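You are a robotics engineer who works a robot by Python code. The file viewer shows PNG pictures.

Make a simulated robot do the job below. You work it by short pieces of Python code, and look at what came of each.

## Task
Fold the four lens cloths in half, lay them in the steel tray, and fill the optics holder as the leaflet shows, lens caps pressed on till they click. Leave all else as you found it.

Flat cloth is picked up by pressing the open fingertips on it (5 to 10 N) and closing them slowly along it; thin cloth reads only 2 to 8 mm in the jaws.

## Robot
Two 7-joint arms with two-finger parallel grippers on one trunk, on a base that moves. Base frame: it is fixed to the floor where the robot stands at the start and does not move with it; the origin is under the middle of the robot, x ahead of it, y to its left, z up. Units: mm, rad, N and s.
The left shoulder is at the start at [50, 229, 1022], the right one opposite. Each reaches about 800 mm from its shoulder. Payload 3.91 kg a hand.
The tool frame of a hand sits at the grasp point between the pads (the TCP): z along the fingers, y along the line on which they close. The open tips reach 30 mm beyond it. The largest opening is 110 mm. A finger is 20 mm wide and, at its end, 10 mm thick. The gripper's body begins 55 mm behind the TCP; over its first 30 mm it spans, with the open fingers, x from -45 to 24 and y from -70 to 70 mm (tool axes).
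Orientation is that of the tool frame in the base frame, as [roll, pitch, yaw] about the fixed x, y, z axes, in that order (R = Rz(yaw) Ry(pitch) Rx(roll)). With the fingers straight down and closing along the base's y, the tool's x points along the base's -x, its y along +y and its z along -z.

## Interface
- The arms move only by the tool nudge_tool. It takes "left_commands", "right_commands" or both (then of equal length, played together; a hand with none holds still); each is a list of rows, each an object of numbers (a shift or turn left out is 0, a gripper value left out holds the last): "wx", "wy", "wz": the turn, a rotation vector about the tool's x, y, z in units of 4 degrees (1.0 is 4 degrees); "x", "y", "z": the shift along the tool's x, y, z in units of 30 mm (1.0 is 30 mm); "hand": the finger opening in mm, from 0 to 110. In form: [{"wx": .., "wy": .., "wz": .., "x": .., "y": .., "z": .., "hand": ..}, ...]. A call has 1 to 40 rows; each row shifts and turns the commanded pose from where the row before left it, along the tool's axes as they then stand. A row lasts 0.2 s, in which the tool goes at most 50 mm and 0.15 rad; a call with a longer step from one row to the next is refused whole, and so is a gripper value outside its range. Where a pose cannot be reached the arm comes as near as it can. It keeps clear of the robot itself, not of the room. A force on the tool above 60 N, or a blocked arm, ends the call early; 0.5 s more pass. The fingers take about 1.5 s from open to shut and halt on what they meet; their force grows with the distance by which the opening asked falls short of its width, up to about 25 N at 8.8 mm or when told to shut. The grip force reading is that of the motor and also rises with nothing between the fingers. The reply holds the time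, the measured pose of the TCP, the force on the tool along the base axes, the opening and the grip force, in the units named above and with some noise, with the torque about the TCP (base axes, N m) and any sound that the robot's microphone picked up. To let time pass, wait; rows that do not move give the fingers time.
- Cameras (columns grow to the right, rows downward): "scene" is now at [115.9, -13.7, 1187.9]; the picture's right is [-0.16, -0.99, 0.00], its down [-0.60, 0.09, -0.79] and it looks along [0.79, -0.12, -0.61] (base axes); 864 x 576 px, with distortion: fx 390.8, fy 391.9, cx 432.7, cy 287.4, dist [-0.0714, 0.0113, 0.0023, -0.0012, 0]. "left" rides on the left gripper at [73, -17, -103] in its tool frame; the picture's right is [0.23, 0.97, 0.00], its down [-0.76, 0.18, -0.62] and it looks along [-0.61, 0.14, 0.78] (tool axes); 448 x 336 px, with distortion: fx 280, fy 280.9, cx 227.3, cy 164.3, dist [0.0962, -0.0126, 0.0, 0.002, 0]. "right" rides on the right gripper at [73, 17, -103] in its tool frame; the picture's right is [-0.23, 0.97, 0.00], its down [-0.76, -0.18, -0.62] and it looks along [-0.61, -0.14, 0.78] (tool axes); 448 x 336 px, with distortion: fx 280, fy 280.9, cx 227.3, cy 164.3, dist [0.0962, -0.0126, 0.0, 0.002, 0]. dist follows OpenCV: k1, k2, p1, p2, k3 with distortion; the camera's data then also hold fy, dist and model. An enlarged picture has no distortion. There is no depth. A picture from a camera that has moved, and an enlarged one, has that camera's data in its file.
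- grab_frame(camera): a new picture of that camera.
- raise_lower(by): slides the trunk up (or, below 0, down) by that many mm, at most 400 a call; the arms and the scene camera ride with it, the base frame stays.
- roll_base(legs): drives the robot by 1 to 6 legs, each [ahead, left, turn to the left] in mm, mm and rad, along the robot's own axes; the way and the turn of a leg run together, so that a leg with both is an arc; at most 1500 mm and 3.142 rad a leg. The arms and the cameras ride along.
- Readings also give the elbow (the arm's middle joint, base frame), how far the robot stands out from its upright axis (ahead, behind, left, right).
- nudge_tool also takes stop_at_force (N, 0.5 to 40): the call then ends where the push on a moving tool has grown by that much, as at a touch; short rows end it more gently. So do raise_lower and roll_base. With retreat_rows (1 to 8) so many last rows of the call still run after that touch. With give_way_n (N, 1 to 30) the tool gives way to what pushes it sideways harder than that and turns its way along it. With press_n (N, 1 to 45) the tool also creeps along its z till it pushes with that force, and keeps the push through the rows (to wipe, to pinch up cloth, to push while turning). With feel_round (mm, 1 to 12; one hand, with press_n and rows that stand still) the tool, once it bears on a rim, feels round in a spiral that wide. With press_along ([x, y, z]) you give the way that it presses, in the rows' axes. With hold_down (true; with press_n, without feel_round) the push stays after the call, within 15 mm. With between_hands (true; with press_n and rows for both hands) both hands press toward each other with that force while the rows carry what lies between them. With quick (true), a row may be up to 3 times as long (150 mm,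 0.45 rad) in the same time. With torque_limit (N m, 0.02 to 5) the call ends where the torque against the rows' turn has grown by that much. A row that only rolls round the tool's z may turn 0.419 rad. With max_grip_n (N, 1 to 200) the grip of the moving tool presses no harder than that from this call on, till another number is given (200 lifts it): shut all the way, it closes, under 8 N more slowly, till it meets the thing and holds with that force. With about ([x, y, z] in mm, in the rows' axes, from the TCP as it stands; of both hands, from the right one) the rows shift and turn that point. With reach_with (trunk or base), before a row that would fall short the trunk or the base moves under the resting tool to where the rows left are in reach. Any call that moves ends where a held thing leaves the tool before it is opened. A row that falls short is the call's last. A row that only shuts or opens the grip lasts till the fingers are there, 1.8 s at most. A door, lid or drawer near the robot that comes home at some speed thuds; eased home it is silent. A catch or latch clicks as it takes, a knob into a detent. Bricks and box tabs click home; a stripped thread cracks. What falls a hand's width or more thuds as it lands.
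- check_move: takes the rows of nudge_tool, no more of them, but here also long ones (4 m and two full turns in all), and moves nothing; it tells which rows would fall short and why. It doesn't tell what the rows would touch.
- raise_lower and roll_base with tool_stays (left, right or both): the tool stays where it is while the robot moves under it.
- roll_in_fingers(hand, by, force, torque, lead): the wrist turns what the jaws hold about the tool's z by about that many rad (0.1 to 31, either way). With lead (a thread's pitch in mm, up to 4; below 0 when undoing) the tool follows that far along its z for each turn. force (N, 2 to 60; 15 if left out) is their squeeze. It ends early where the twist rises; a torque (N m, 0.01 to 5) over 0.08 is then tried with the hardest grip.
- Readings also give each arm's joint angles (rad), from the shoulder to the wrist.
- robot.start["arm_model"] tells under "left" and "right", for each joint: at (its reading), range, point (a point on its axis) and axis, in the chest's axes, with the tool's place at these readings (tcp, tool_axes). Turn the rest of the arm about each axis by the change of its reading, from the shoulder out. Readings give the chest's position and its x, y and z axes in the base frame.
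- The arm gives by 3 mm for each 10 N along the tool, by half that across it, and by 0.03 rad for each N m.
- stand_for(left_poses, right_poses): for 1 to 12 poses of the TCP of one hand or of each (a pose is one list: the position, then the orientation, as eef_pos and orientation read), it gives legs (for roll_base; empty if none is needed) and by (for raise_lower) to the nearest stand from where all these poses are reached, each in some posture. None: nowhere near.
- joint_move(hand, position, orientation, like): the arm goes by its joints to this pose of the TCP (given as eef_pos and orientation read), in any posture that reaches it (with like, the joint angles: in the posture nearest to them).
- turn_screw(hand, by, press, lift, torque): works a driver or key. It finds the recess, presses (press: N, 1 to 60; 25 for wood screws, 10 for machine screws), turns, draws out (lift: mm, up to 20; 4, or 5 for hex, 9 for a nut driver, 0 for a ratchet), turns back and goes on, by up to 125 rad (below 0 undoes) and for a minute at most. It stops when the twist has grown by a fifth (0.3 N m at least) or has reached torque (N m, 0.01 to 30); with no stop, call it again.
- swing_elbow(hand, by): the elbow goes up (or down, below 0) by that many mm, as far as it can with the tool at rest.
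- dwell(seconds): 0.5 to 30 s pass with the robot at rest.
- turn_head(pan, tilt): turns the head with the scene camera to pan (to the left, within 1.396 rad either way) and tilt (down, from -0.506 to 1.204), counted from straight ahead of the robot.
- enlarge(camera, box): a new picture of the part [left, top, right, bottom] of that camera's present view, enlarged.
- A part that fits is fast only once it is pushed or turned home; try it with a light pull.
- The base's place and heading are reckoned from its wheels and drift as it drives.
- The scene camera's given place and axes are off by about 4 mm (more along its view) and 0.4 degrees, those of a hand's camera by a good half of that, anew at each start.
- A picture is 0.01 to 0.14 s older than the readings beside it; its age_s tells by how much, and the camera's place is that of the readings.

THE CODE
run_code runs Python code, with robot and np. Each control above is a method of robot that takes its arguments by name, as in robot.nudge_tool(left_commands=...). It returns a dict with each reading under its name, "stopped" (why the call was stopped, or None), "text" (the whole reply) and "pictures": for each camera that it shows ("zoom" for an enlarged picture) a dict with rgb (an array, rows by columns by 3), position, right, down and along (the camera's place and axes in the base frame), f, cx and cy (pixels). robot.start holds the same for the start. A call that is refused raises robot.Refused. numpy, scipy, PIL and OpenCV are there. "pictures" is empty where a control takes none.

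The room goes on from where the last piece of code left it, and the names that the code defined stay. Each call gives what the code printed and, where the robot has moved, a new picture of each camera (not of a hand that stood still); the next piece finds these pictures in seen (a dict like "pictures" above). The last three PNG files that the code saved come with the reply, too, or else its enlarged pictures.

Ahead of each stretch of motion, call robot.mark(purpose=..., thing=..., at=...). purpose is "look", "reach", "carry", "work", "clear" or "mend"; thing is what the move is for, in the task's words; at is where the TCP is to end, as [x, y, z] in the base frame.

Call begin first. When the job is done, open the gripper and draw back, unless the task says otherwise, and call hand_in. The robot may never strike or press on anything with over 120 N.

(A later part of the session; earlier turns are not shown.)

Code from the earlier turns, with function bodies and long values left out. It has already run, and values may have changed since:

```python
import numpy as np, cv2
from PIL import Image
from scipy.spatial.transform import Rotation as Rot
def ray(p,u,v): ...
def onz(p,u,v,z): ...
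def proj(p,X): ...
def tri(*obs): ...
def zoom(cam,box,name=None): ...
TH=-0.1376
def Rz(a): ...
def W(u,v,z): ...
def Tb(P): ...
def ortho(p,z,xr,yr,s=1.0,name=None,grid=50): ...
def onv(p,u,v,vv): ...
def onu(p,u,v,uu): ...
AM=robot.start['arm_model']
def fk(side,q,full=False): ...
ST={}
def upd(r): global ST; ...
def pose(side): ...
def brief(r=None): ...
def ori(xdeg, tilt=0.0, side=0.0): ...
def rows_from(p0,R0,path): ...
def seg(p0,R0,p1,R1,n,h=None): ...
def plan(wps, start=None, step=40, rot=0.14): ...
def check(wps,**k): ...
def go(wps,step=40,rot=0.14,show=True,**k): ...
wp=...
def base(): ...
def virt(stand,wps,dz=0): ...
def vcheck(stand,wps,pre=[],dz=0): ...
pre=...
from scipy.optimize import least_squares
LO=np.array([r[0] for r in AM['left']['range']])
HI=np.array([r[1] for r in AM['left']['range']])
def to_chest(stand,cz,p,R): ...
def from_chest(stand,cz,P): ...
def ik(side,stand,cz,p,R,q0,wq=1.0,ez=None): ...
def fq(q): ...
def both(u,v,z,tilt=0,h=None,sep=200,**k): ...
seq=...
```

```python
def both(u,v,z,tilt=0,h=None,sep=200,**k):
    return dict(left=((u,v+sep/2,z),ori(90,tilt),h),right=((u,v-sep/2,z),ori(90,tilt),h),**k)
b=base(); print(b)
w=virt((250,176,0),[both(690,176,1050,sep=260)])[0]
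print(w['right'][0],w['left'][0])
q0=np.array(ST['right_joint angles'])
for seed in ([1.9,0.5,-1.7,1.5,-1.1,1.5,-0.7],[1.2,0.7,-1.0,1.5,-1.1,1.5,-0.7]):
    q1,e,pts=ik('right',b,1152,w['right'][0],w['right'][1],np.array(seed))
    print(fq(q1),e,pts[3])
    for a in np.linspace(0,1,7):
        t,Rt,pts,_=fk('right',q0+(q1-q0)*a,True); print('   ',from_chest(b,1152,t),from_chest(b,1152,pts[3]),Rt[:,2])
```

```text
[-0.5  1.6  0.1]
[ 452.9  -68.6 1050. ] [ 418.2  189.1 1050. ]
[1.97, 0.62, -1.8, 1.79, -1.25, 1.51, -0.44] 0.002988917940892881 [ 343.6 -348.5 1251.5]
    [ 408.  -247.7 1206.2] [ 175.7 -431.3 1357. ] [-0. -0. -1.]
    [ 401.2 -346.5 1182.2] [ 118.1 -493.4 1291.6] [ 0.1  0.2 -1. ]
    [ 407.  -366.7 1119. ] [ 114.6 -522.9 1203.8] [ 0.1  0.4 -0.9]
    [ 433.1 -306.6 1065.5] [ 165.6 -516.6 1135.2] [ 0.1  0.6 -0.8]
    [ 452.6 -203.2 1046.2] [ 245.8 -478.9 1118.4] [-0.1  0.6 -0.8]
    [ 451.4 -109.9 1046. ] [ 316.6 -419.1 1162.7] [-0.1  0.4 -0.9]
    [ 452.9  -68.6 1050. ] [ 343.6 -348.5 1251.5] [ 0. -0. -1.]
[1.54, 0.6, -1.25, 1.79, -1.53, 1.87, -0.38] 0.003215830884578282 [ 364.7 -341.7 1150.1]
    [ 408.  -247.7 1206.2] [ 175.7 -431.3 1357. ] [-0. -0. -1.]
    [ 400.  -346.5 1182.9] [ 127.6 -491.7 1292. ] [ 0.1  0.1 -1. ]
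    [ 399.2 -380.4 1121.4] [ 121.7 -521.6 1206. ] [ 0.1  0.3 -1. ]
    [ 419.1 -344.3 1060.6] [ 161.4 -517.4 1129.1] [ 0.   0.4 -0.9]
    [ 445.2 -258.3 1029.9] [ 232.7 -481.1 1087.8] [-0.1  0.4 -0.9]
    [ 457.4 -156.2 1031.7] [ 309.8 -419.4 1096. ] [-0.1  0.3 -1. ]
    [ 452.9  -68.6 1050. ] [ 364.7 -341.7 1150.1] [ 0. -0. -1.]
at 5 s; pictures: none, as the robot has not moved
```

```python
def rpy(R): return [float(a) for a in Rot.from_matrix(R).as_euler('xyz')]
robot.mark(purpose='reach',thing='cream lens cloth',at=[float(a) for a in W(*w['right'][0])])
r=upd(robot.joint_move(hand='right',position=[float(a) for a in W(*w['right'][0])],orientation=rpy(w['right'][1]),like=[1.97,0.62,-1.8,1.79,-1.25,1.51,-0.44])); brief()
wp=[{'left':((425,200,1135),ori(-70,-4,-2),80)},{'left':((400,225,1120),ori(35,-10,-5),55)}]
c=check(wp)
if 'every row' in c['text']:
    robot.mark(purpose='reach',thing='cream lens cloth',at=[float(a) for a in W(400,225,1120)])
    go(wp)
```

```text
t 11.8 stopped: None | base [-0.5  1.6] 0.134 chest z 1153.1
  left T [ 453.4  164.5 1146. ] x [-0.991, -0.137, 0.005] z [-0.005, 0.001, -1.0] F [-0.   0.1 -0.4] M [-0.01, -0.0, 0.0] w 109.9 g 0.1 elb [ 251.   382.2 1295. ] q [2.1, 0.44, -1.74, 1.48, -1.1, 1.68, -2.12]
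  right T [ 453.3  -68.5 1049.5] x [-0.135, 0.991, 0.003] z [-0.004, 0.002, -1.0] F [ 0.1  0.1 -0.1] M [-0.02, 0.01, 0.0] w 109.9 g 0.1 elb [ 347.5 -350.7 1243.9] q [1.94, 0.63, -1.76, 1.8, -1.27, 1.54, -0.43]
27 rows: every row is in reach
t 17.5 stopped: None | base [-0.5  1.6] 0.134 chest z 1152.6
  left T [ 399.8  225.1 1121. ] x [0.805, 0.561, -0.196] z [-0.177, -0.088, -0.98] F [ 0.4 -0.4 -0.5] M [0.05, 0.06, -0.01] w 55.1 g 0.0 elb [ 189.9  415.  1337. ] q [2.37, 0.58, -2.2, 1.65, -0.75, 1.52, 1.26]
  right T [ 452.8  -68.9 1050.1] x [-0.136, 0.991, 0.003] z [-0.002, 0.003, -1.0] F [ 0.2 -0.2 -0.1] M [0.04, 0.04, 0.0] w 109.9 g 0.0 elb [ 347.5 -350.7 1243.9] q [1.94, 0.63, -1.76, 1.8, -1.27, 1.54, -0.43]
  TEXT: left joints allow a turn about the tool's z of: [4.538, -1.92]
at 18 s; pictures: scene, right, left
```

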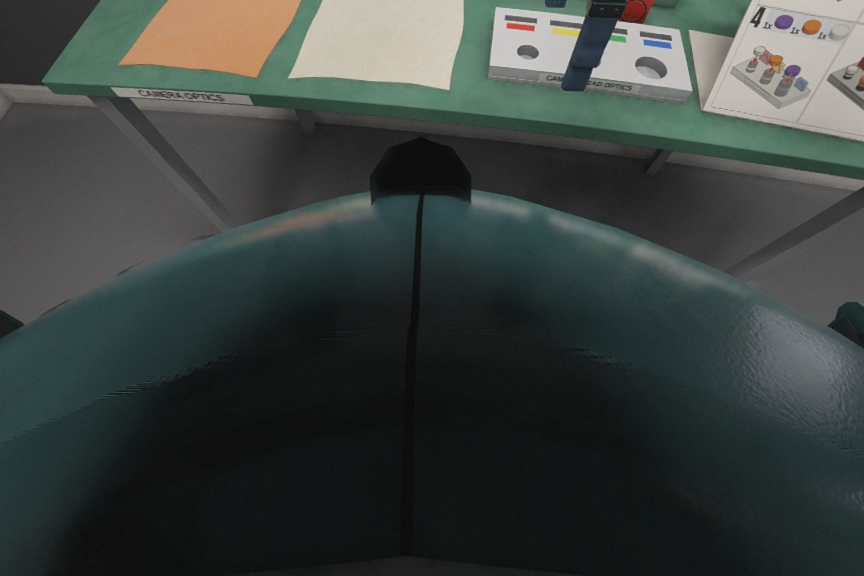

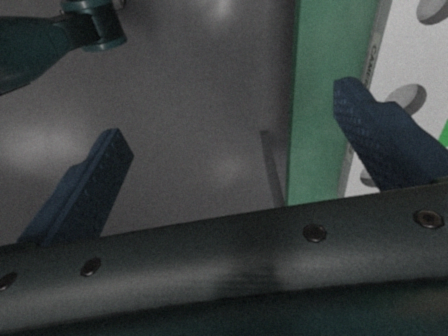

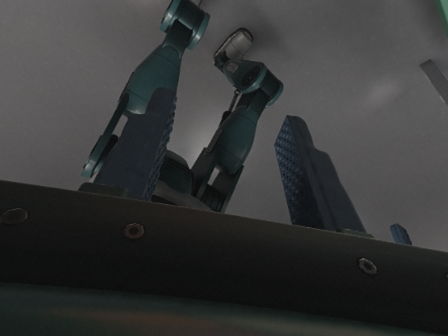

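```python
def overlay(p,lines,name,scale=2,table=False):
    im=cv2.resize(p['rgb'],None,fx=scale,fy=scale,interpolation=cv2.INTER_CUBIC).copy()
    for L,col in lines:
        L=np.array(L,float)
        if table: L=L@Rz(TH).T
        if len(L)>1:
            L=np.concatenate([np.linspace(L[i],L[i+1],12) for i in range(len(L)-1)])
        uv=(proj(p,L)+0.5)*scale-0.5
        if len(L)==1: cv2.drawMarker(im,tuple(int(round(a)) for a in uv[0]),col,cv2.MARKER_CROSS,9,1)
        else: cv2.polylines(im,[np.round(uv*16).astype(np.int32)],False,col,1,cv2.LINE_AA,4)
    Image.fromarray(im).save(name)
pL=seen['left']
g=dict(pL); g['rgb']=(255*(pL['rgb']/255.)**0.55).astype(np.uint8)
overlay(g,[([[x,-200,835],[x,200,835]],c) for x,c in[(100,(255,0,0)),(150,(255,255,0)),(200,(0,255,0))]]+[([[0,0,0],[0,0,900]],(0,255,255)),([[0,0,0],[400,0,0]],(255,0,255))]+[([[0,0,z]],(255,255,255)) for z in range(0,900,100)],'a.png',2.5)
print(tri((pL,186,20),(seen['right'],95,25)))
print(ST['stands out'])
```

```text
(array([ 6186. ,  1488.9, 13489.7]), [23.8, 23.8])
[530.0, 300.0, 460.0, 460.0]
at 18 s; pictures: a.png
```

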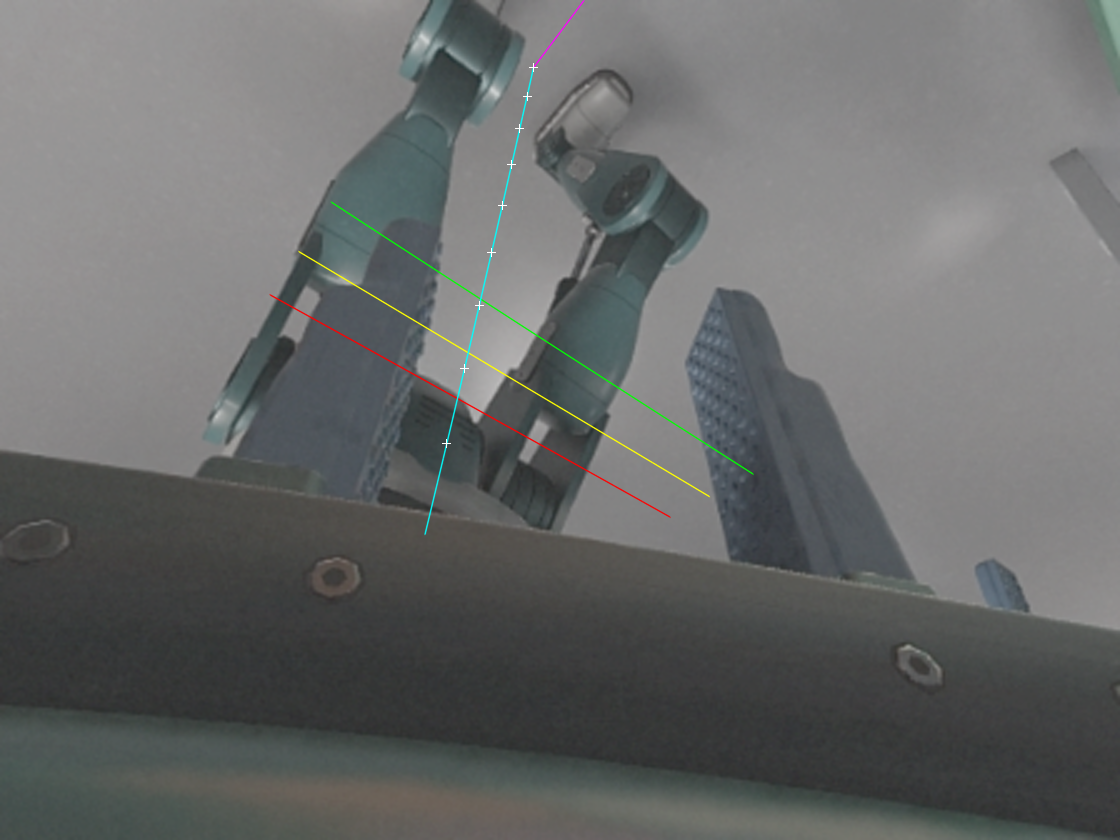

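```python
def leg_to(stand,frm=None):
    b=base() if frm is None else np.array(frm,float)
    d=(Rz(-b[2])@np.array([stand[0]-b[0],stand[1]-b[1],0]))[:2]; th=stand[2]-b[2]
    if abs(th)>1e-6:
        V=np.array([[np.sin(th),-(1-np.cos(th))],[1-np.cos(th),np.sin(th)]])/th; d=np.linalg.solve(V,d)
    return [float(d[0]),float(d[1]),float(th)]
def drive(stand,**k):
    r=upd(robot.roll_base(legs=[leg_to(stand)],**k)); brief(r); return r
def mark(p,t,at): robot.mark(purpose=p,thing=t,at=[round(float(a),1) for a in W(*at)])
mark('reach','cream lens cloth',(690,46,1050))
upd(robot.turn_head(pan=0.0,tilt=0.72))
drive((260,176,0));
```

```text
t 21.2 stopped: None | base [260.3 179.8] 0.001 chest z 1152.6
  left T [ 688.8  343.2 1120.7] x [0.878, 0.438, -0.193] z [-0.185, -0.061, -0.981] F [ 0.6 -0.7 -0.9] M [0.12, 0.11, -0.01] w 55.1 g 0.0 elb [ 507.   560.7 1336.8] q [2.37, 0.58, -2.2, 1.65, -0.75, 1.51, 1.26]
  right T [ 700.    44.8 1050. ] x [0.004, 1.0, 0.003] z [-0.002, 0.003, -1.0] F [ 0.   0.  -0.2] M [-0.02, 0.02, 0.0] w 109.9 g 0.2 elb [ 555.3 -219.8 1244. ] q [1.94, 0.63, -1.76, 1.8, -1.27, 1.54, -0.43]
at 21 s; pictures: scene, right, left
```

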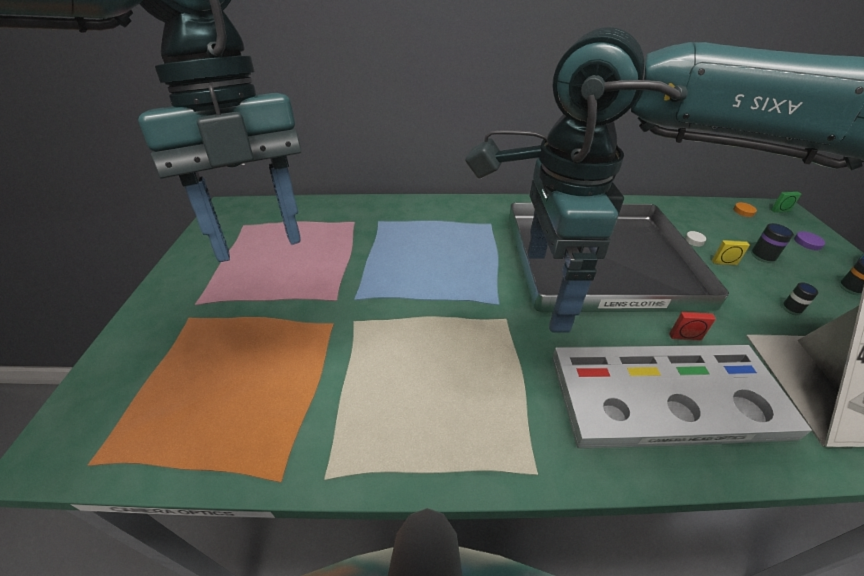

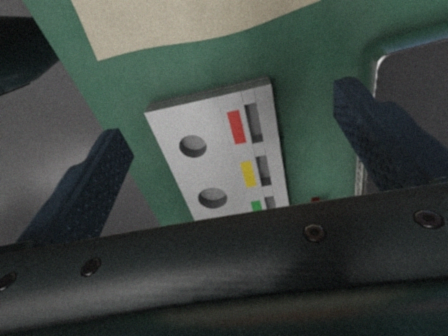

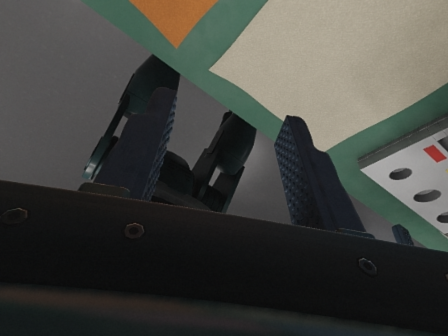

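```python
S3=seen['scene']; L3=seen['left']; R3=seen['right']
ortho(S3,850,(500,1300),(-750,700),0.85,'o1.png')
Z3=zoom('scene',[650,180,864,350],'z1.png')
print(Tb(tri((S3,324,479),(L3,208,70))[0]),tri((S3,324,479),(L3,208,70))[1])
print(Tb(tri((S3,281,483),(L3,176,48))[0]),tri((S3,281,483),(L3,176,48))[1])
print(Tb(tri((S3,538,476),(R3,97,60))[0]),tri((S3,538,476),(R3,97,60))[1])
for uv in [(324,479),(538,476),(507,319),(354,321)]: print(Tb(onz(S3,*uv,851)))
```

```text
[564.6 302.9 848.7] [1.0, 1.0]
[560.3 353.3 846.6] [0.8, 0.8]
[563.6  52.9 857.1] [0.5, 0.5]
[564.2 301.5 851. ]
[566.1  51.8 851. ]
[820.4  51.8 851. ]
[817.3 302.1 851. ]
at 21 s; pictures: o1.png, z1.png
```

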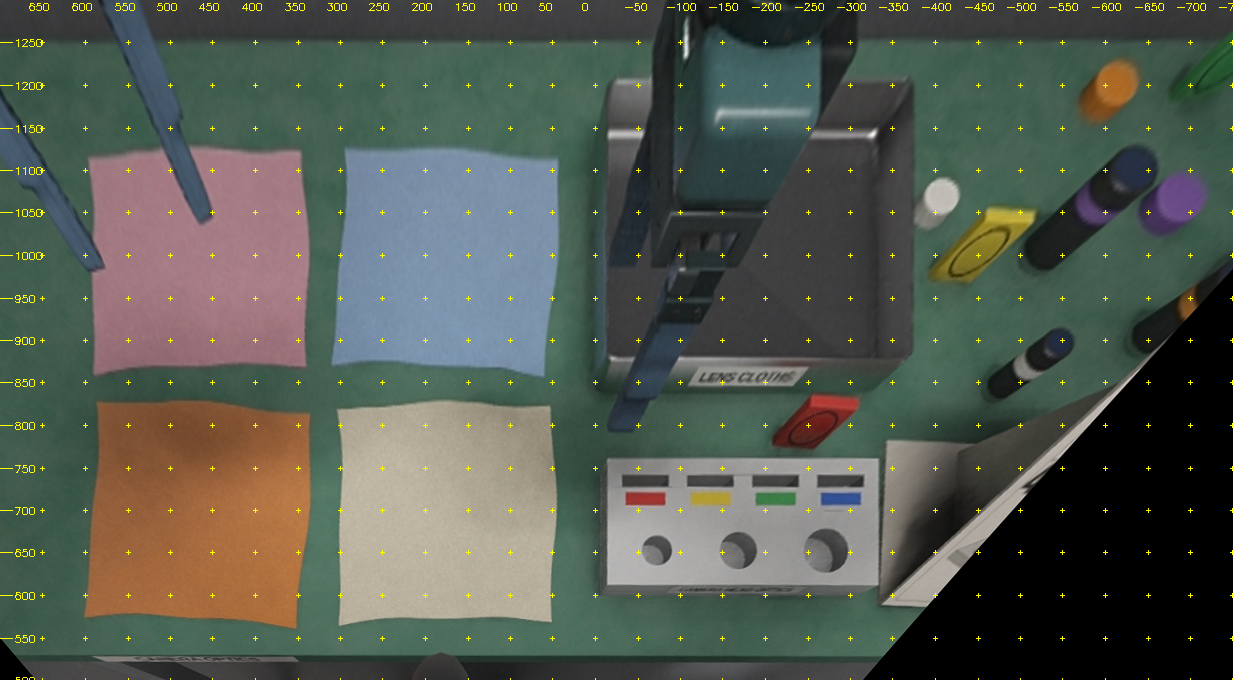

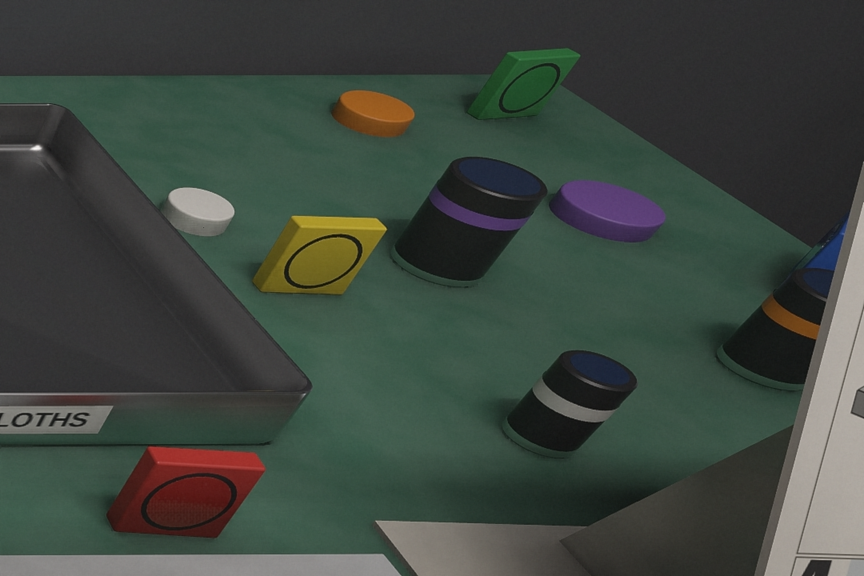

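```python
wp=[both(695,173,960,h=50),both(695,173,892,h=50,step=25)]
c=check(wp)
if 'every row' in c['text']:
    mark('reach','cream lens cloth',(695,73,892)); go(wp)
```

```text
12 rows: every row is in reach
t 24.2 stopped: None | base [260.7 180. ] 0.001 chest z 1152.4
  left T [695.2 272.7 891.9] x [-0.002, 1.0, -0.0] z [-0.002, -0.0, -1.0] F [-0.1 -0.2 -0.1] M [0.03, -0.01, 0.02] w 50.0 g 0.1 elb [ 589.1  477.3 1275.1] q [2.04, 0.28, -2.41, 1.8, -1.17, 0.85, 2.74]
  right T [694.7  73.4 892.1] x [0.004, 1.0, 0.003] z [-0.002, 0.003, -1.0] F [ 0.2 -0.1  0.4] M [-0.0, 0.03, 0.0] w 50.0 g 0.0 elb [ 586.7 -191.4 1176. ] q [1.68, 0.52, -1.93, 1.8, -1.54, 1.25, -0.31]
  TEXT: left joints allow a turn about the tool's z of: [5.76, -0.349] | right joints allow a turn about the tool's z of: [3.316, -2.618]
at 24 s; pictures: scene, right, left
```

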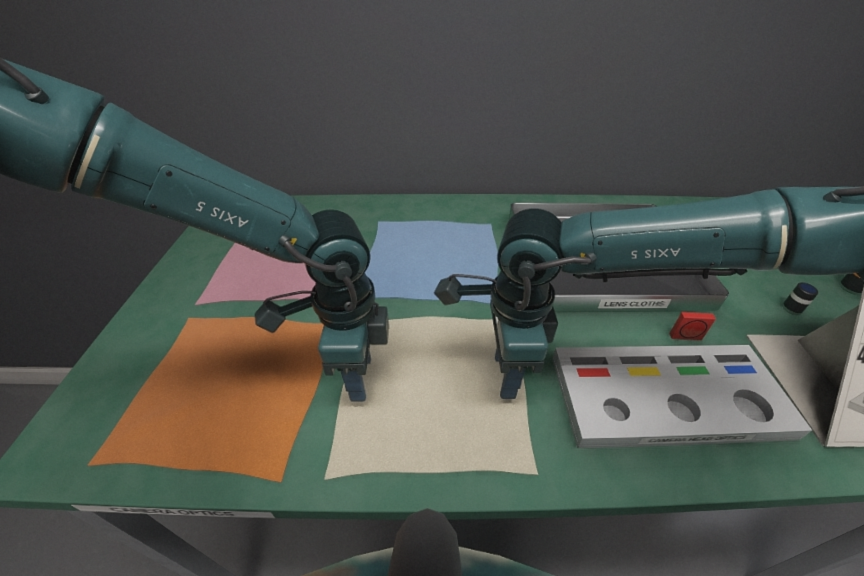

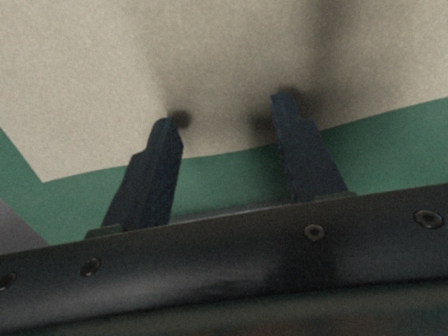

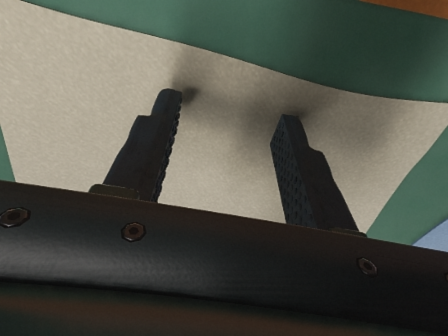

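```python
print(Tb(onz(seen['right'],41,182,851)),Tb(onz(seen['left'],446,102,851)))
a=ortho(seen['left'],851,(540,860),(20,340),1.5); b_=ortho(seen['right'],851,(540,860),(20,340),1.5)
Image.fromarray(np.hstack([a,b_])).save('a.png')
```

```text
[559.5  49.1 851. ] [806.3 303.2 851. ]
at 24 s; pictures: a.png
```

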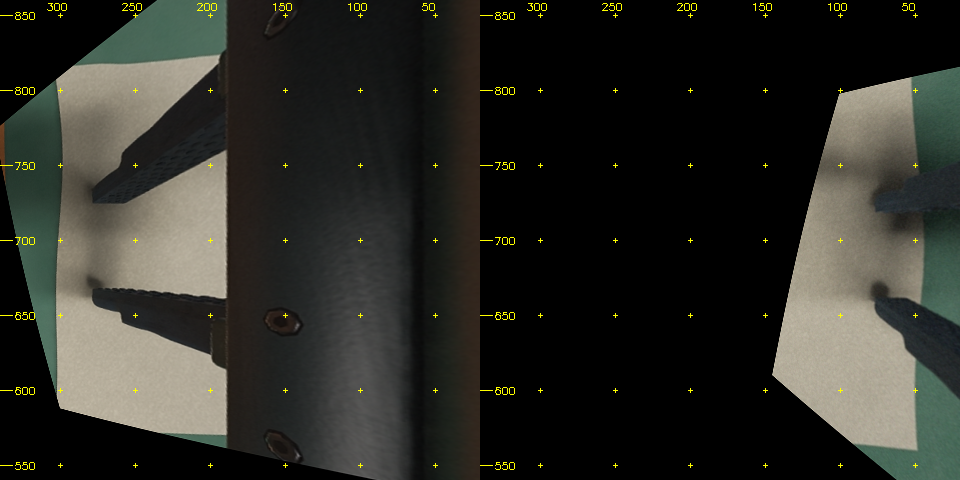

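```python
def pinch(lp,rp,press=7,w0=50,n=12,z=884):
    c=plan([dict(left=((*lp,z),ori(90),None),right=((*rp,z),ori(90),None))])
    for s in c:
        c[s]+=[{} if False else dict(x=0.0) for _ in range(6)]
        c[s]+=[dict(hand=float(h)) for h in np.linspace(w0,0,n+1)[1:]]+[dict(hand=0.0)]*2
    r=upd(robot.nudge_tool(**c,press_n=press)); brief(r); return r
mark('work','pinch the cream lens cloth',(691,73,880))
pinch((692,273),(691,73));
```

```text
t 33.5 stopped: None | base [260.7 180.1] 0.001 chest z 1152.2
  left T [691.1 272.8 878.7] x [-0.001, 1.0, -0.0] z [0.006, 0.0, -1.0] F [ 0.3 -1.1  5.7] M [-0.01, 0.02, 0.02] w 2.4 g 25.4 elb [ 591.4  473.6 1269.1] q [2.02, 0.27, -2.43, 1.8, -1.2, 0.81, 2.77]
  right T [689.8  73.7 879.8] x [-0.01, 1.0, -0.0] z [-0.004, -0.0, -1.0] F [-4.   0.9  8. ] M [-0.01, 0.16, 0.01] w 8.6 g 11.3 elb [ 587.6 -190.2 1169.1] q [1.66, 0.52, -1.94, 1.8, -1.57, 1.23, -0.31]
  TEXT: left joints allow a turn about the tool's z of: [5.76, -0.349] | right joints allow a turn about the tool's z of: [3.316, -2.618]
at 34 s; pictures: scene, right, left
```

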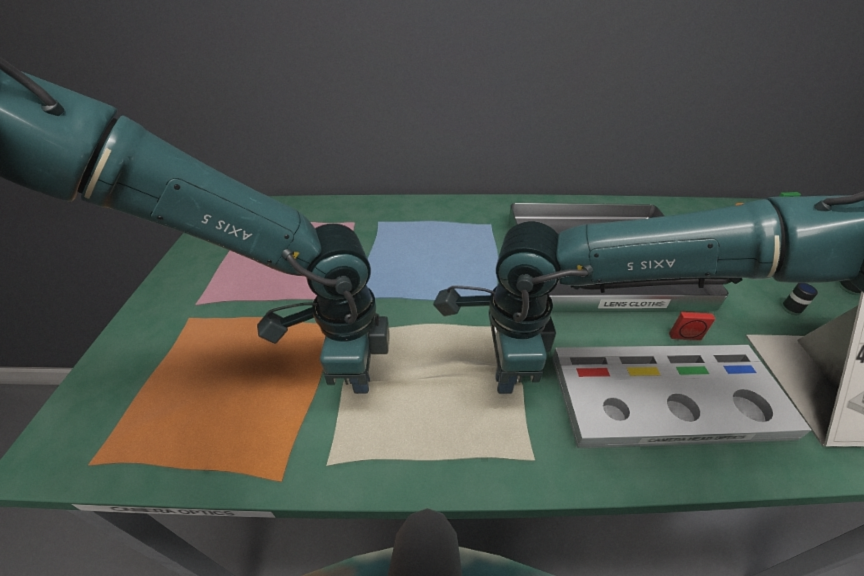

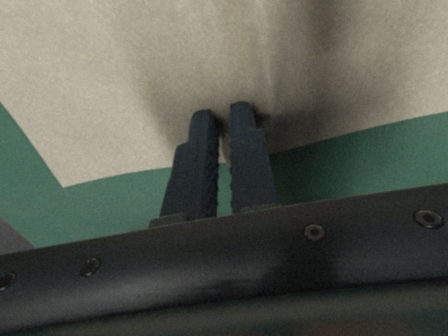

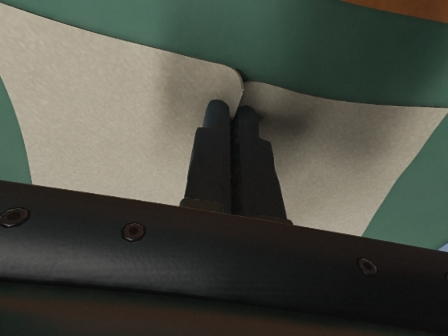

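```python
ortho(seen['scene'],851,(520,880),(0,360),2,'a.png')
zoom('right',[150,60,310,180],'z1.png');zoom('left',[150,40,310,160],'z2.png')
r=robot.grab_frame(camera='right'); print(r.get('text'))
```

```text
taken
at 34 s; pictures: a.png, z1.png, z2.png
```

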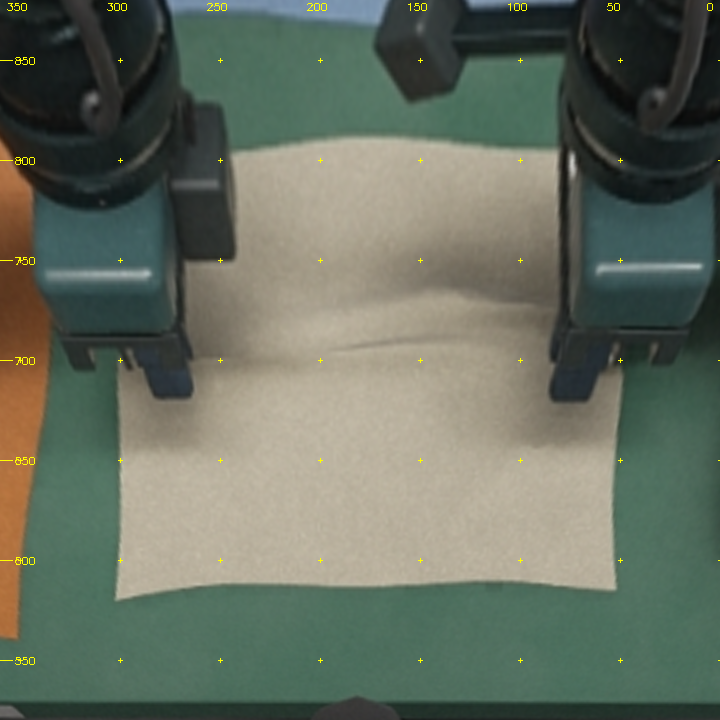

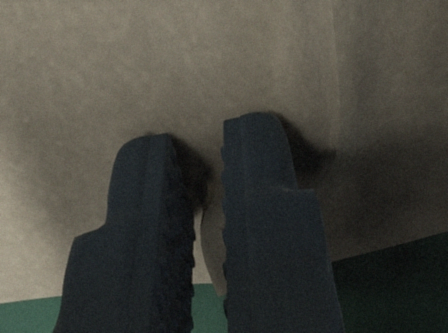

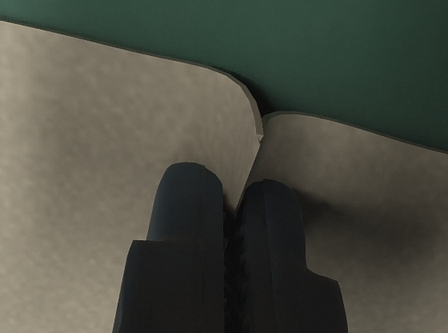

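```python
r=upd(robot.dwell(seconds=1.0)); brief()
zoom('right',[150,60,310,180],'z1.png'); zoom('scene',[430,320,570,420],'z2.png');
```

```text
t 34.5 stopped: None | base [260.7 180.1] 0.001 chest z 1152.1
  left T [691.  272.8 878.7] x [-0.002, 1.0, -0.0] z [0.008, 0.0, -1.0] F [ 0.  -1.5  6.1] M [0.02, 0.03, 0.02] w 2.4 g 25.2 elb [ 591.4  473.6 1269.1] q [2.02, 0.27, -2.43, 1.8, -1.2, 0.81, 2.77]
  right T [689.8  73.7 879.8] x [-0.01, 1.0, -0.0] z [-0.004, -0.0, -1.0] F [-3.7  1.   7.1] M [0.02, 0.15, 0.01] w 8.6 g 11.6 elb [ 587.6 -190.2 1169.1] q [1.66, 0.52, -1.94, 1.8, -1.57, 1.23, -0.31]
at 35 s; pictures: scene, z1.png, z2.png
```

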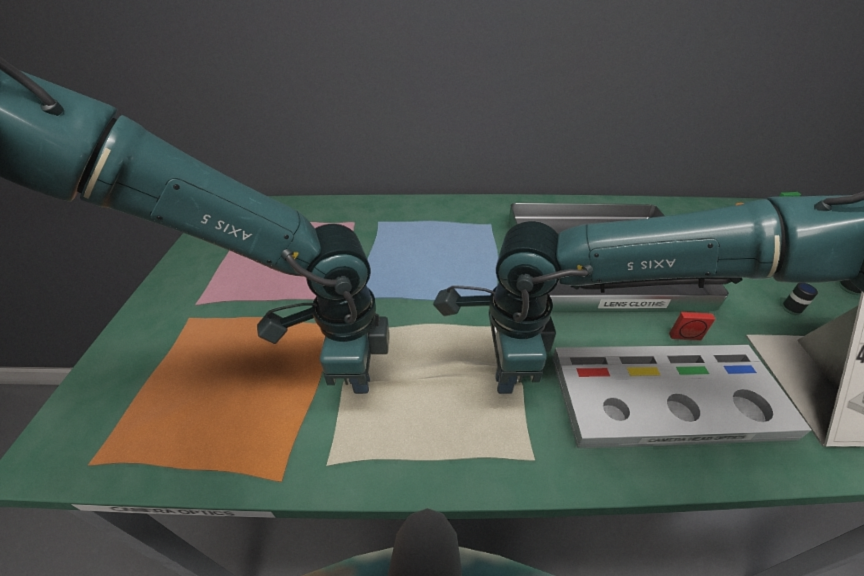

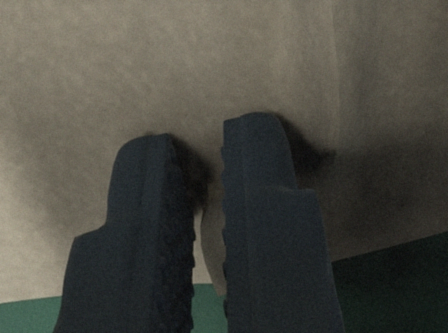

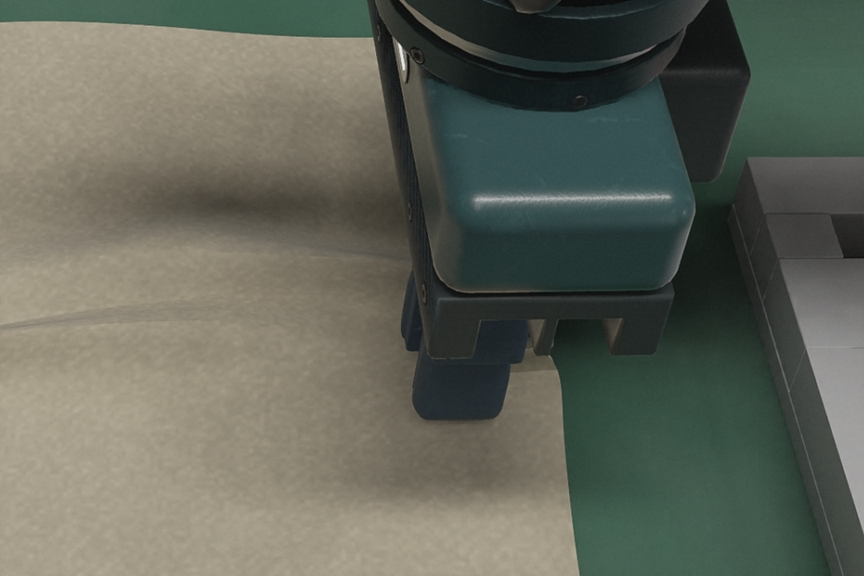

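```python
mark('mend','pinch the cream lens cloth anew',(697,73,903))
go([dict(right=((691,73,888),ori(90),20),n=2),dict(right=((697,73,903),ori(90),56),n=4)])
zoom('right',[110,30,350,210],'z1.png'); ortho(robot.grab_frame(camera='scene')['pictures']['scene'],851,(520,880),(0,360),2,'a.png');
```

```text
t 36.3 stopped: None | base [260.7 180. ] 0.001 chest z 1152.2
  left T [691.1 272.8 878.7] x [-0.004, 1.0, 0.0] z [0.006, 0.0, -1.0] F [-0.8 -1.1  6.9] M [0.03, 0.06, 0.03] w 2.4 g 24.9 elb [ 591.4  473.6 1269.1] q [2.02, 0.27, -2.43, 1.8, -1.2, 0.81, 2.77]
  right T [697.6  71.5 900. ] x [0.005, 1.0, 0.002] z [0.006, 0.002, -1.0] F [-0.1 -0.   0. ] M [-0.01, -0.01, -0.01] w 55.6 g 0.0 elb [ 586.1 -193.5 1178.1] q [1.69, 0.53, -1.92, 1.8, -1.54, 1.26, -0.32]
  TEXT: right joints allow a turn about the tool's z of: [3.316, -2.618]
at 36 s; pictures: scene, right, z1.png, a.png
```

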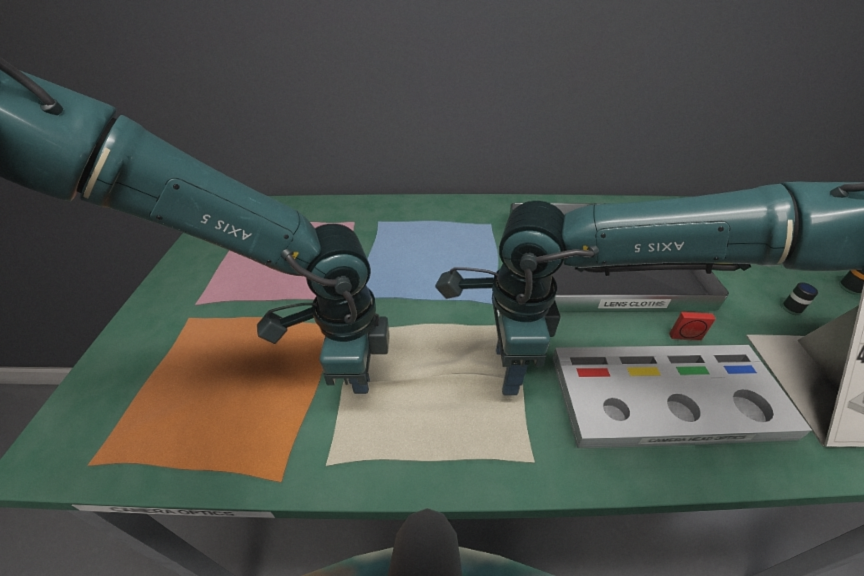

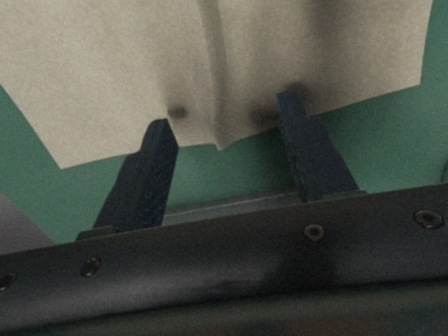

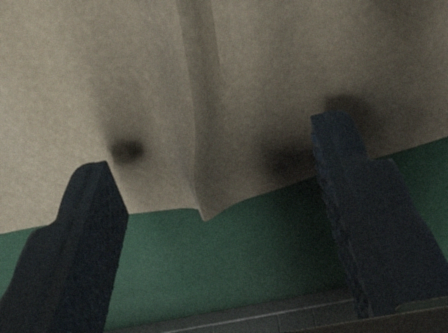

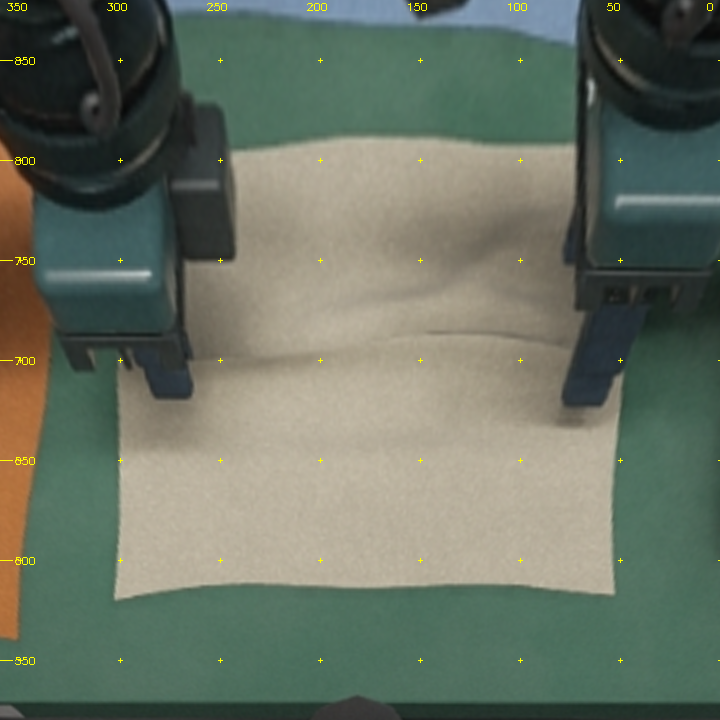

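```python
a=Tb(onz(seen['right'],61,168,851));b_=Tb(onz(seen['right'],420,84,851));print(a,b_,Tb(onz(seen['right'],220,150,860)))
def pinch(pts,press=7,w0=50,n=12,z=883):
    c=plan([{s:((*p,z),ori(90),None) for s,p in pts.items()}],step=12)
    for s in c:
        c[s]+=[dict(x=0.0) for _ in range(5)]
        c[s]+=[dict(hand=float(h)) for h in np.linspace(w0,0,n+1)[1:]]+[dict(hand=0.0)]*2
    r=upd(robot.nudge_tool(**c,press_n=press)); brief(r); return r
um=(a[0]+b_[0])/2+1; print(um)
mark('mend','pinch the cream lens cloth anew',(um,73,880))
pinch({'right':(um,73)},w0=55,press=6)
zoom('right',[110,30,350,210],'z1.png');
```

```text
[575.9  50.7 851. ] [802.7  56.6 851. ] [686.9  46.2 860. ]
690.2723848553119
t 43.1 stopped: None | base [260.7 180.1] 0.001 chest z 1152.3
  left T [691.  272.9 878.7] x [-0.002, 1.0, 0.0] z [0.006, 0.0, -1.0] F [-0.1 -1.2  6.9] M [0.03, 0.09, 0.03] w 2.4 g 25.3 elb [ 591.4  473.6 1269.1] q [2.02, 0.27, -2.43, 1.8, -1.2, 0.81, 2.77]
  right T [689.7  73.3 879.7] x [-0.005, 1.0, 0.0] z [0.002, 0.0, -1.0] F [0.5 0.7 6.7] M [0.0, 0.05, 0.0] w 2.7 g 25.0 elb [ 587.9 -191.2 1166.9] q [1.65, 0.52, -1.94, 1.81, -1.58, 1.24, -0.3]
  TEXT: right joints allow a turn about the tool's z of: [3.316, -2.618]
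at 43 s; pictures: scene, right, z1.png
```

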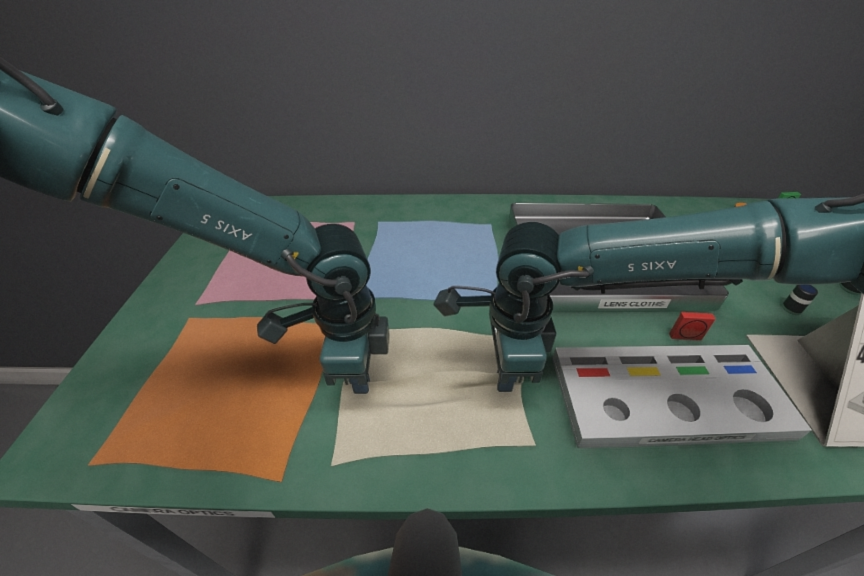

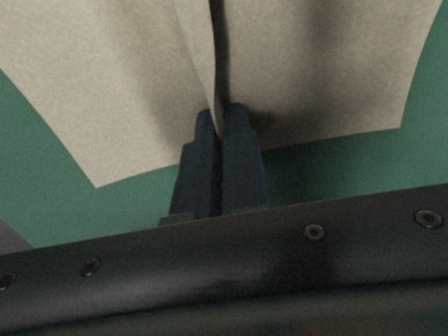

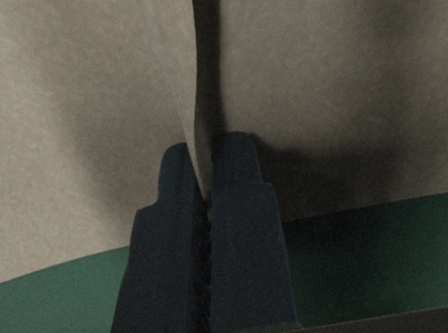

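```python
print(Tb(onz(seen['right'],96,188,851)),Tb(onz(seen['right'],401,127,851)))
mark('work','fold the cream lens cloth in half',(690,73,1055))
go([dict(left=((691,273,930),ori(90),None),right=((690,73,920),ori(90),None),step=15),dict(left=((691,273,1070),ori(90),None),right=((690,73,1057),ori(90),None),step=22)]);
```

```text
[597.4  44.5 851. ] [778.2  48.4 851. ]
t 45.8 stopped: None | base [260.7 180.1] 0.001 chest z 1152.9
  left T [ 692.3  273.4 1067.5] x [0.007, 1.0, 0.0] z [-0.006, 0.0, -1.0] F [-0.1 -0.4 -0.4] M [0.05, -0.01, 0.0] w 2.4 g 24.5 elb [ 532.1  510.8 1346. ] q [2.33, 0.4, -2.2, 1.77, -0.9, 1.23, 2.59]
  right T [ 691.    73.8 1055.1] x [0.004, 1.0, -0.002] z [0.001, -0.002, -1.0] F [ 0.1  0.  -0.1] M [-0.01, 0.02, 0.0] w 2.7 g 25.0 elb [ 566.6 -200.1 1248. ] q [1.94, 0.56, -1.73, 1.8, -1.26, 1.54, -0.36]
  TEXT: left joints allow a turn about the tool's z of: [5.76, -0.698] | right joints allow a turn about the tool's z of: [3.84, -2.618]
at 46 s; pictures: scene, right, left
```

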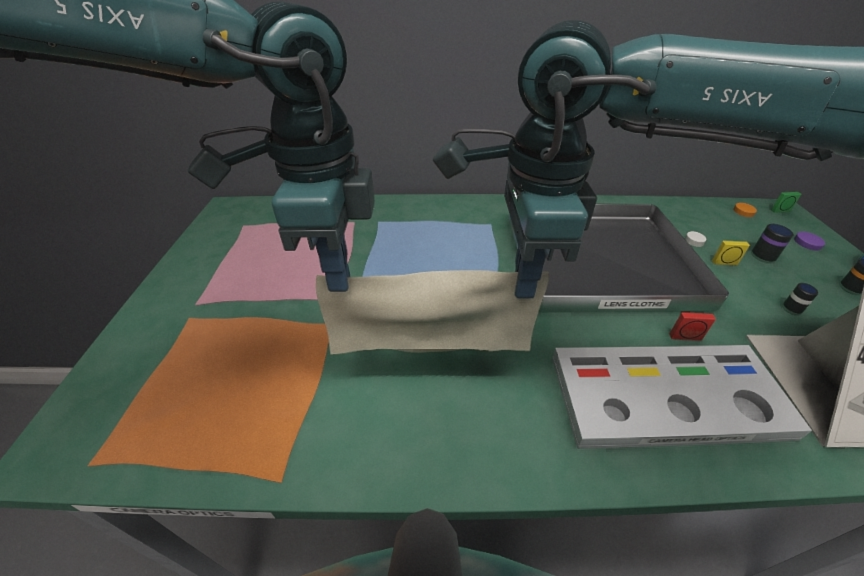

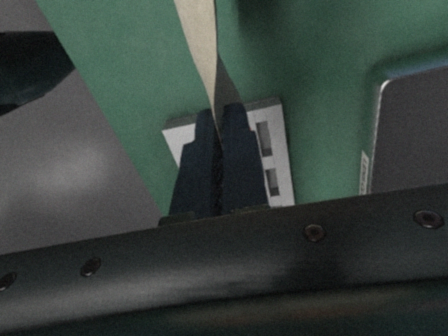

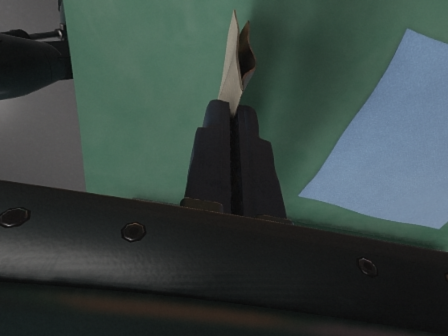

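```python
Zc=zoom('scene',[300,250,570,380],'z1.png'); zoom('left',[170,0,300,120],'z2.png')
Sx=seen['scene']
print([onu(Sx,u,v,690) for u,v in [(317,276),(331,353),(530,350),(548,272),(430,270)]])
for stand in [(385,-40,-0.1),(385,-70,-0.1),(385,-100,-0.05)]:
    print(stand)
    seq=[both(1000,-150,1060,20),both(1105,-150,1010,38),both(1070,-150,940,33),both(1010,-150,890,22)]
    for s in('left','right'):
        q=np.array(ST[s+'_joint angles'])
        for w in seq:
            q,e,pts=ik(s,stand,1152,w[s][0],w[s][1],q)
            print('  ',s,w[s][0],round(e,1),fq(q),'elb',pts[3],'wr',pts[5])
```

```text
[array([ 690. ,  295.7, 1052.5]), array([690. , 302.7, 926.7]), array([690. ,  52. , 930.8]), array([ 690. ,   54. , 1056.8]), array([ 690. ,  177.2, 1059.8])]
(385, -40, -0.1)
   left (1000, -50.0, 1060) 0.0 [2.11, 0.07, -2.27, 1.12, -1.07, 1.1, 2.52] elb [ 729.9  161.1 1300. ] wr [ 935.   -49.9 1238.6]
   left (1105, -50.0, 1010) 0.0 [1.88, -0.06, -2.4, 0.78, -1.27, 0.81, 2.53] elb [ 751.3  120.7 1232. ] wr [ 988.1  -49.9 1159.8]
   left (1070, -50.0, 940) 0.0 [1.85, -0.05, -2.46, 0.94, -1.31, 0.74, 2.67] elb [ 755.1  125.9 1220.9] wr [ 966.6  -49.9 1099.4]
   left (1010, -50.0, 890) 0.0 [1.83, -0.01, -2.44, 1.1, -1.24, 0.79, 2.69] elb [ 757.9  136.9 1217. ] wr [ 938.9  -49.9 1066.2]
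   right (1000, -250.0, 1060) 0.0 [1.86, 0.42, -1.79, 1.17, -1.5, 1.3, -0.92] elb [ 679.9 -409.  1230. ] wr [ 935.  -250.  1238.5]
   right (1105, -250.0, 1010) 0.0 [1.69, 0.24, -1.83, 0.81, -1.67, 0.89, -1.0] elb [ 708.7 -359.2 1181.9] wr [ 988.  -250.  1159.7]
   right (1070, -250.0, 940) 0.0 [1.62, 0.32, -1.89, 0.98, -1.72, 0.87, -0.87] elb [ 703.  -380.8 1161.3] wr [ 966.5 -250.  1099.3]
   right (1010, -250.0, 890) 0.0 [1.6, 0.39, -1.93, 1.15, -1.67, 0.97, -0.83] elb [ 694.3 -402.2 1152.6] wr [ 938.8 -250.  1066.2]
(385, -70, -0.1)
   left (1000, -50.0, 1060) 0.0 [2.13, 0.15, -2.28, 1.2, -1.09, 1.08, 2.51] elb [ 727.4  156.8 1306. ] wr [ 935.   -49.9 1238.6]
   left (1105, -50.0, 1010) 0.0 [1.92, 0.02, -2.41, 0.89, -1.3, 0.77, 2.55] elb [ 752.2  116.7 1243.6] wr [ 988.1  -49.9 1159.8]
   left (1070, -50.0, 940) 0.0 [1.88, 0.03, -2.47, 1.03, -1.35, 0.71, 2.69] elb [ 756.3  120.2 1230.7] wr [ 966.6  -49.9 1099.4]
   left (1010, -50.0, 890) 0.0 [1.86, 0.07, -2.45, 1.18, -1.28, 0.75, 2.7] elb [ 758.8  131.1 1224.9] wr [ 938.9  -49.9 1066.2]
   right (1000, -250.0, 1060) 0.0 [1.86, 0.36, -1.79, 1.16, -1.5, 1.3, -0.87] elb [ 687.8 -421.  1231.9] wr [ 935.  -250.  1238.5]
   right (1105, -250.0, 1010) 0.0 [1.69, 0.18, -1.84, 0.79, -1.68, 0.9, -0.95] elb [ 713.5 -370.4 1182.9] wr [ 988.  -250.  1159.7]
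   right (1070, -250.0, 940) 0.0 [1.63, 0.25, -1.9, 0.96, -1.73, 0.88, -0.82] elb [ 709.2 -392.2 1162.5] wr [ 966.5 -250.  1099.3]
   right (1010, -250.0, 890) 0.0 [1.6, 0.32, -1.93, 1.13, -1.68, 0.98, -0.77] elb [ 702.1 -413.6 1153.4] wr [ 938.8 -250.  1066.2]
(385, -100, -0.05)
   left (1000, -50.0, 1060) 0.0 [2.13, 0.16, -2.27, 1.2, -1.09, 1.07, 2.46] elb [ 716.7  146.1 1303.9] wr [ 935.   -49.9 1238.6]
   left (1105, -50.0, 1010) 0.0 [1.91, 0.02, -2.39, 0.87, -1.29, 0.76, 2.49] elb [ 743.5  105.4 1240.2] wr [ 988.1  -49.9 1159.7]
   left (1070, -50.0, 940) 0.0 [1.87, 0.04, -2.45, 1.02, -1.34, 0.7, 2.62] elb [ 747.2  110.4 1228. ] wr [ 966.6  -49.9 1099.4]
   left (1010, -50.0, 890) 0.0 [1.85, 0.08, -2.44, 1.17, -1.28, 0.74, 2.63] elb [ 748.8  122.2 1223.1] wr [ 938.9  -49.9 1066.2]
   right (1000, -250.0, 1060) 0.0 [1.87, 0.37, -1.8, 1.21, -1.51, 1.31, -0.79] elb [ 702.3 -440.4 1234.8] wr [ 935.  -250.  1238.5]
   right (1105, -250.0, 1010) 0.0 [1.71, 0.22, -1.87, 0.87, -1.72, 0.92, -0.84] elb [ 725.6 -394.  1188.1] wr [ 988.  -250.  1159.7]
   right (1070, -250.0, 940) 0.0 [1.64, 0.28, -1.92, 1.02, -1.77, 0.9, -0.72] elb [ 722.8 -412.8 1166.8] wr [ 966.5 -250.  1099.3]
   right (1010, -250.0, 890) 0.0 [1.61, 0.34, -1.94, 1.18, -1.71, 0.99, -0.68] elb [ 717.2 -432.1 1156.5] wr [ 938.8 -250.  1066.2]
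at 47 s; pictures: z1.png, z2.png
```

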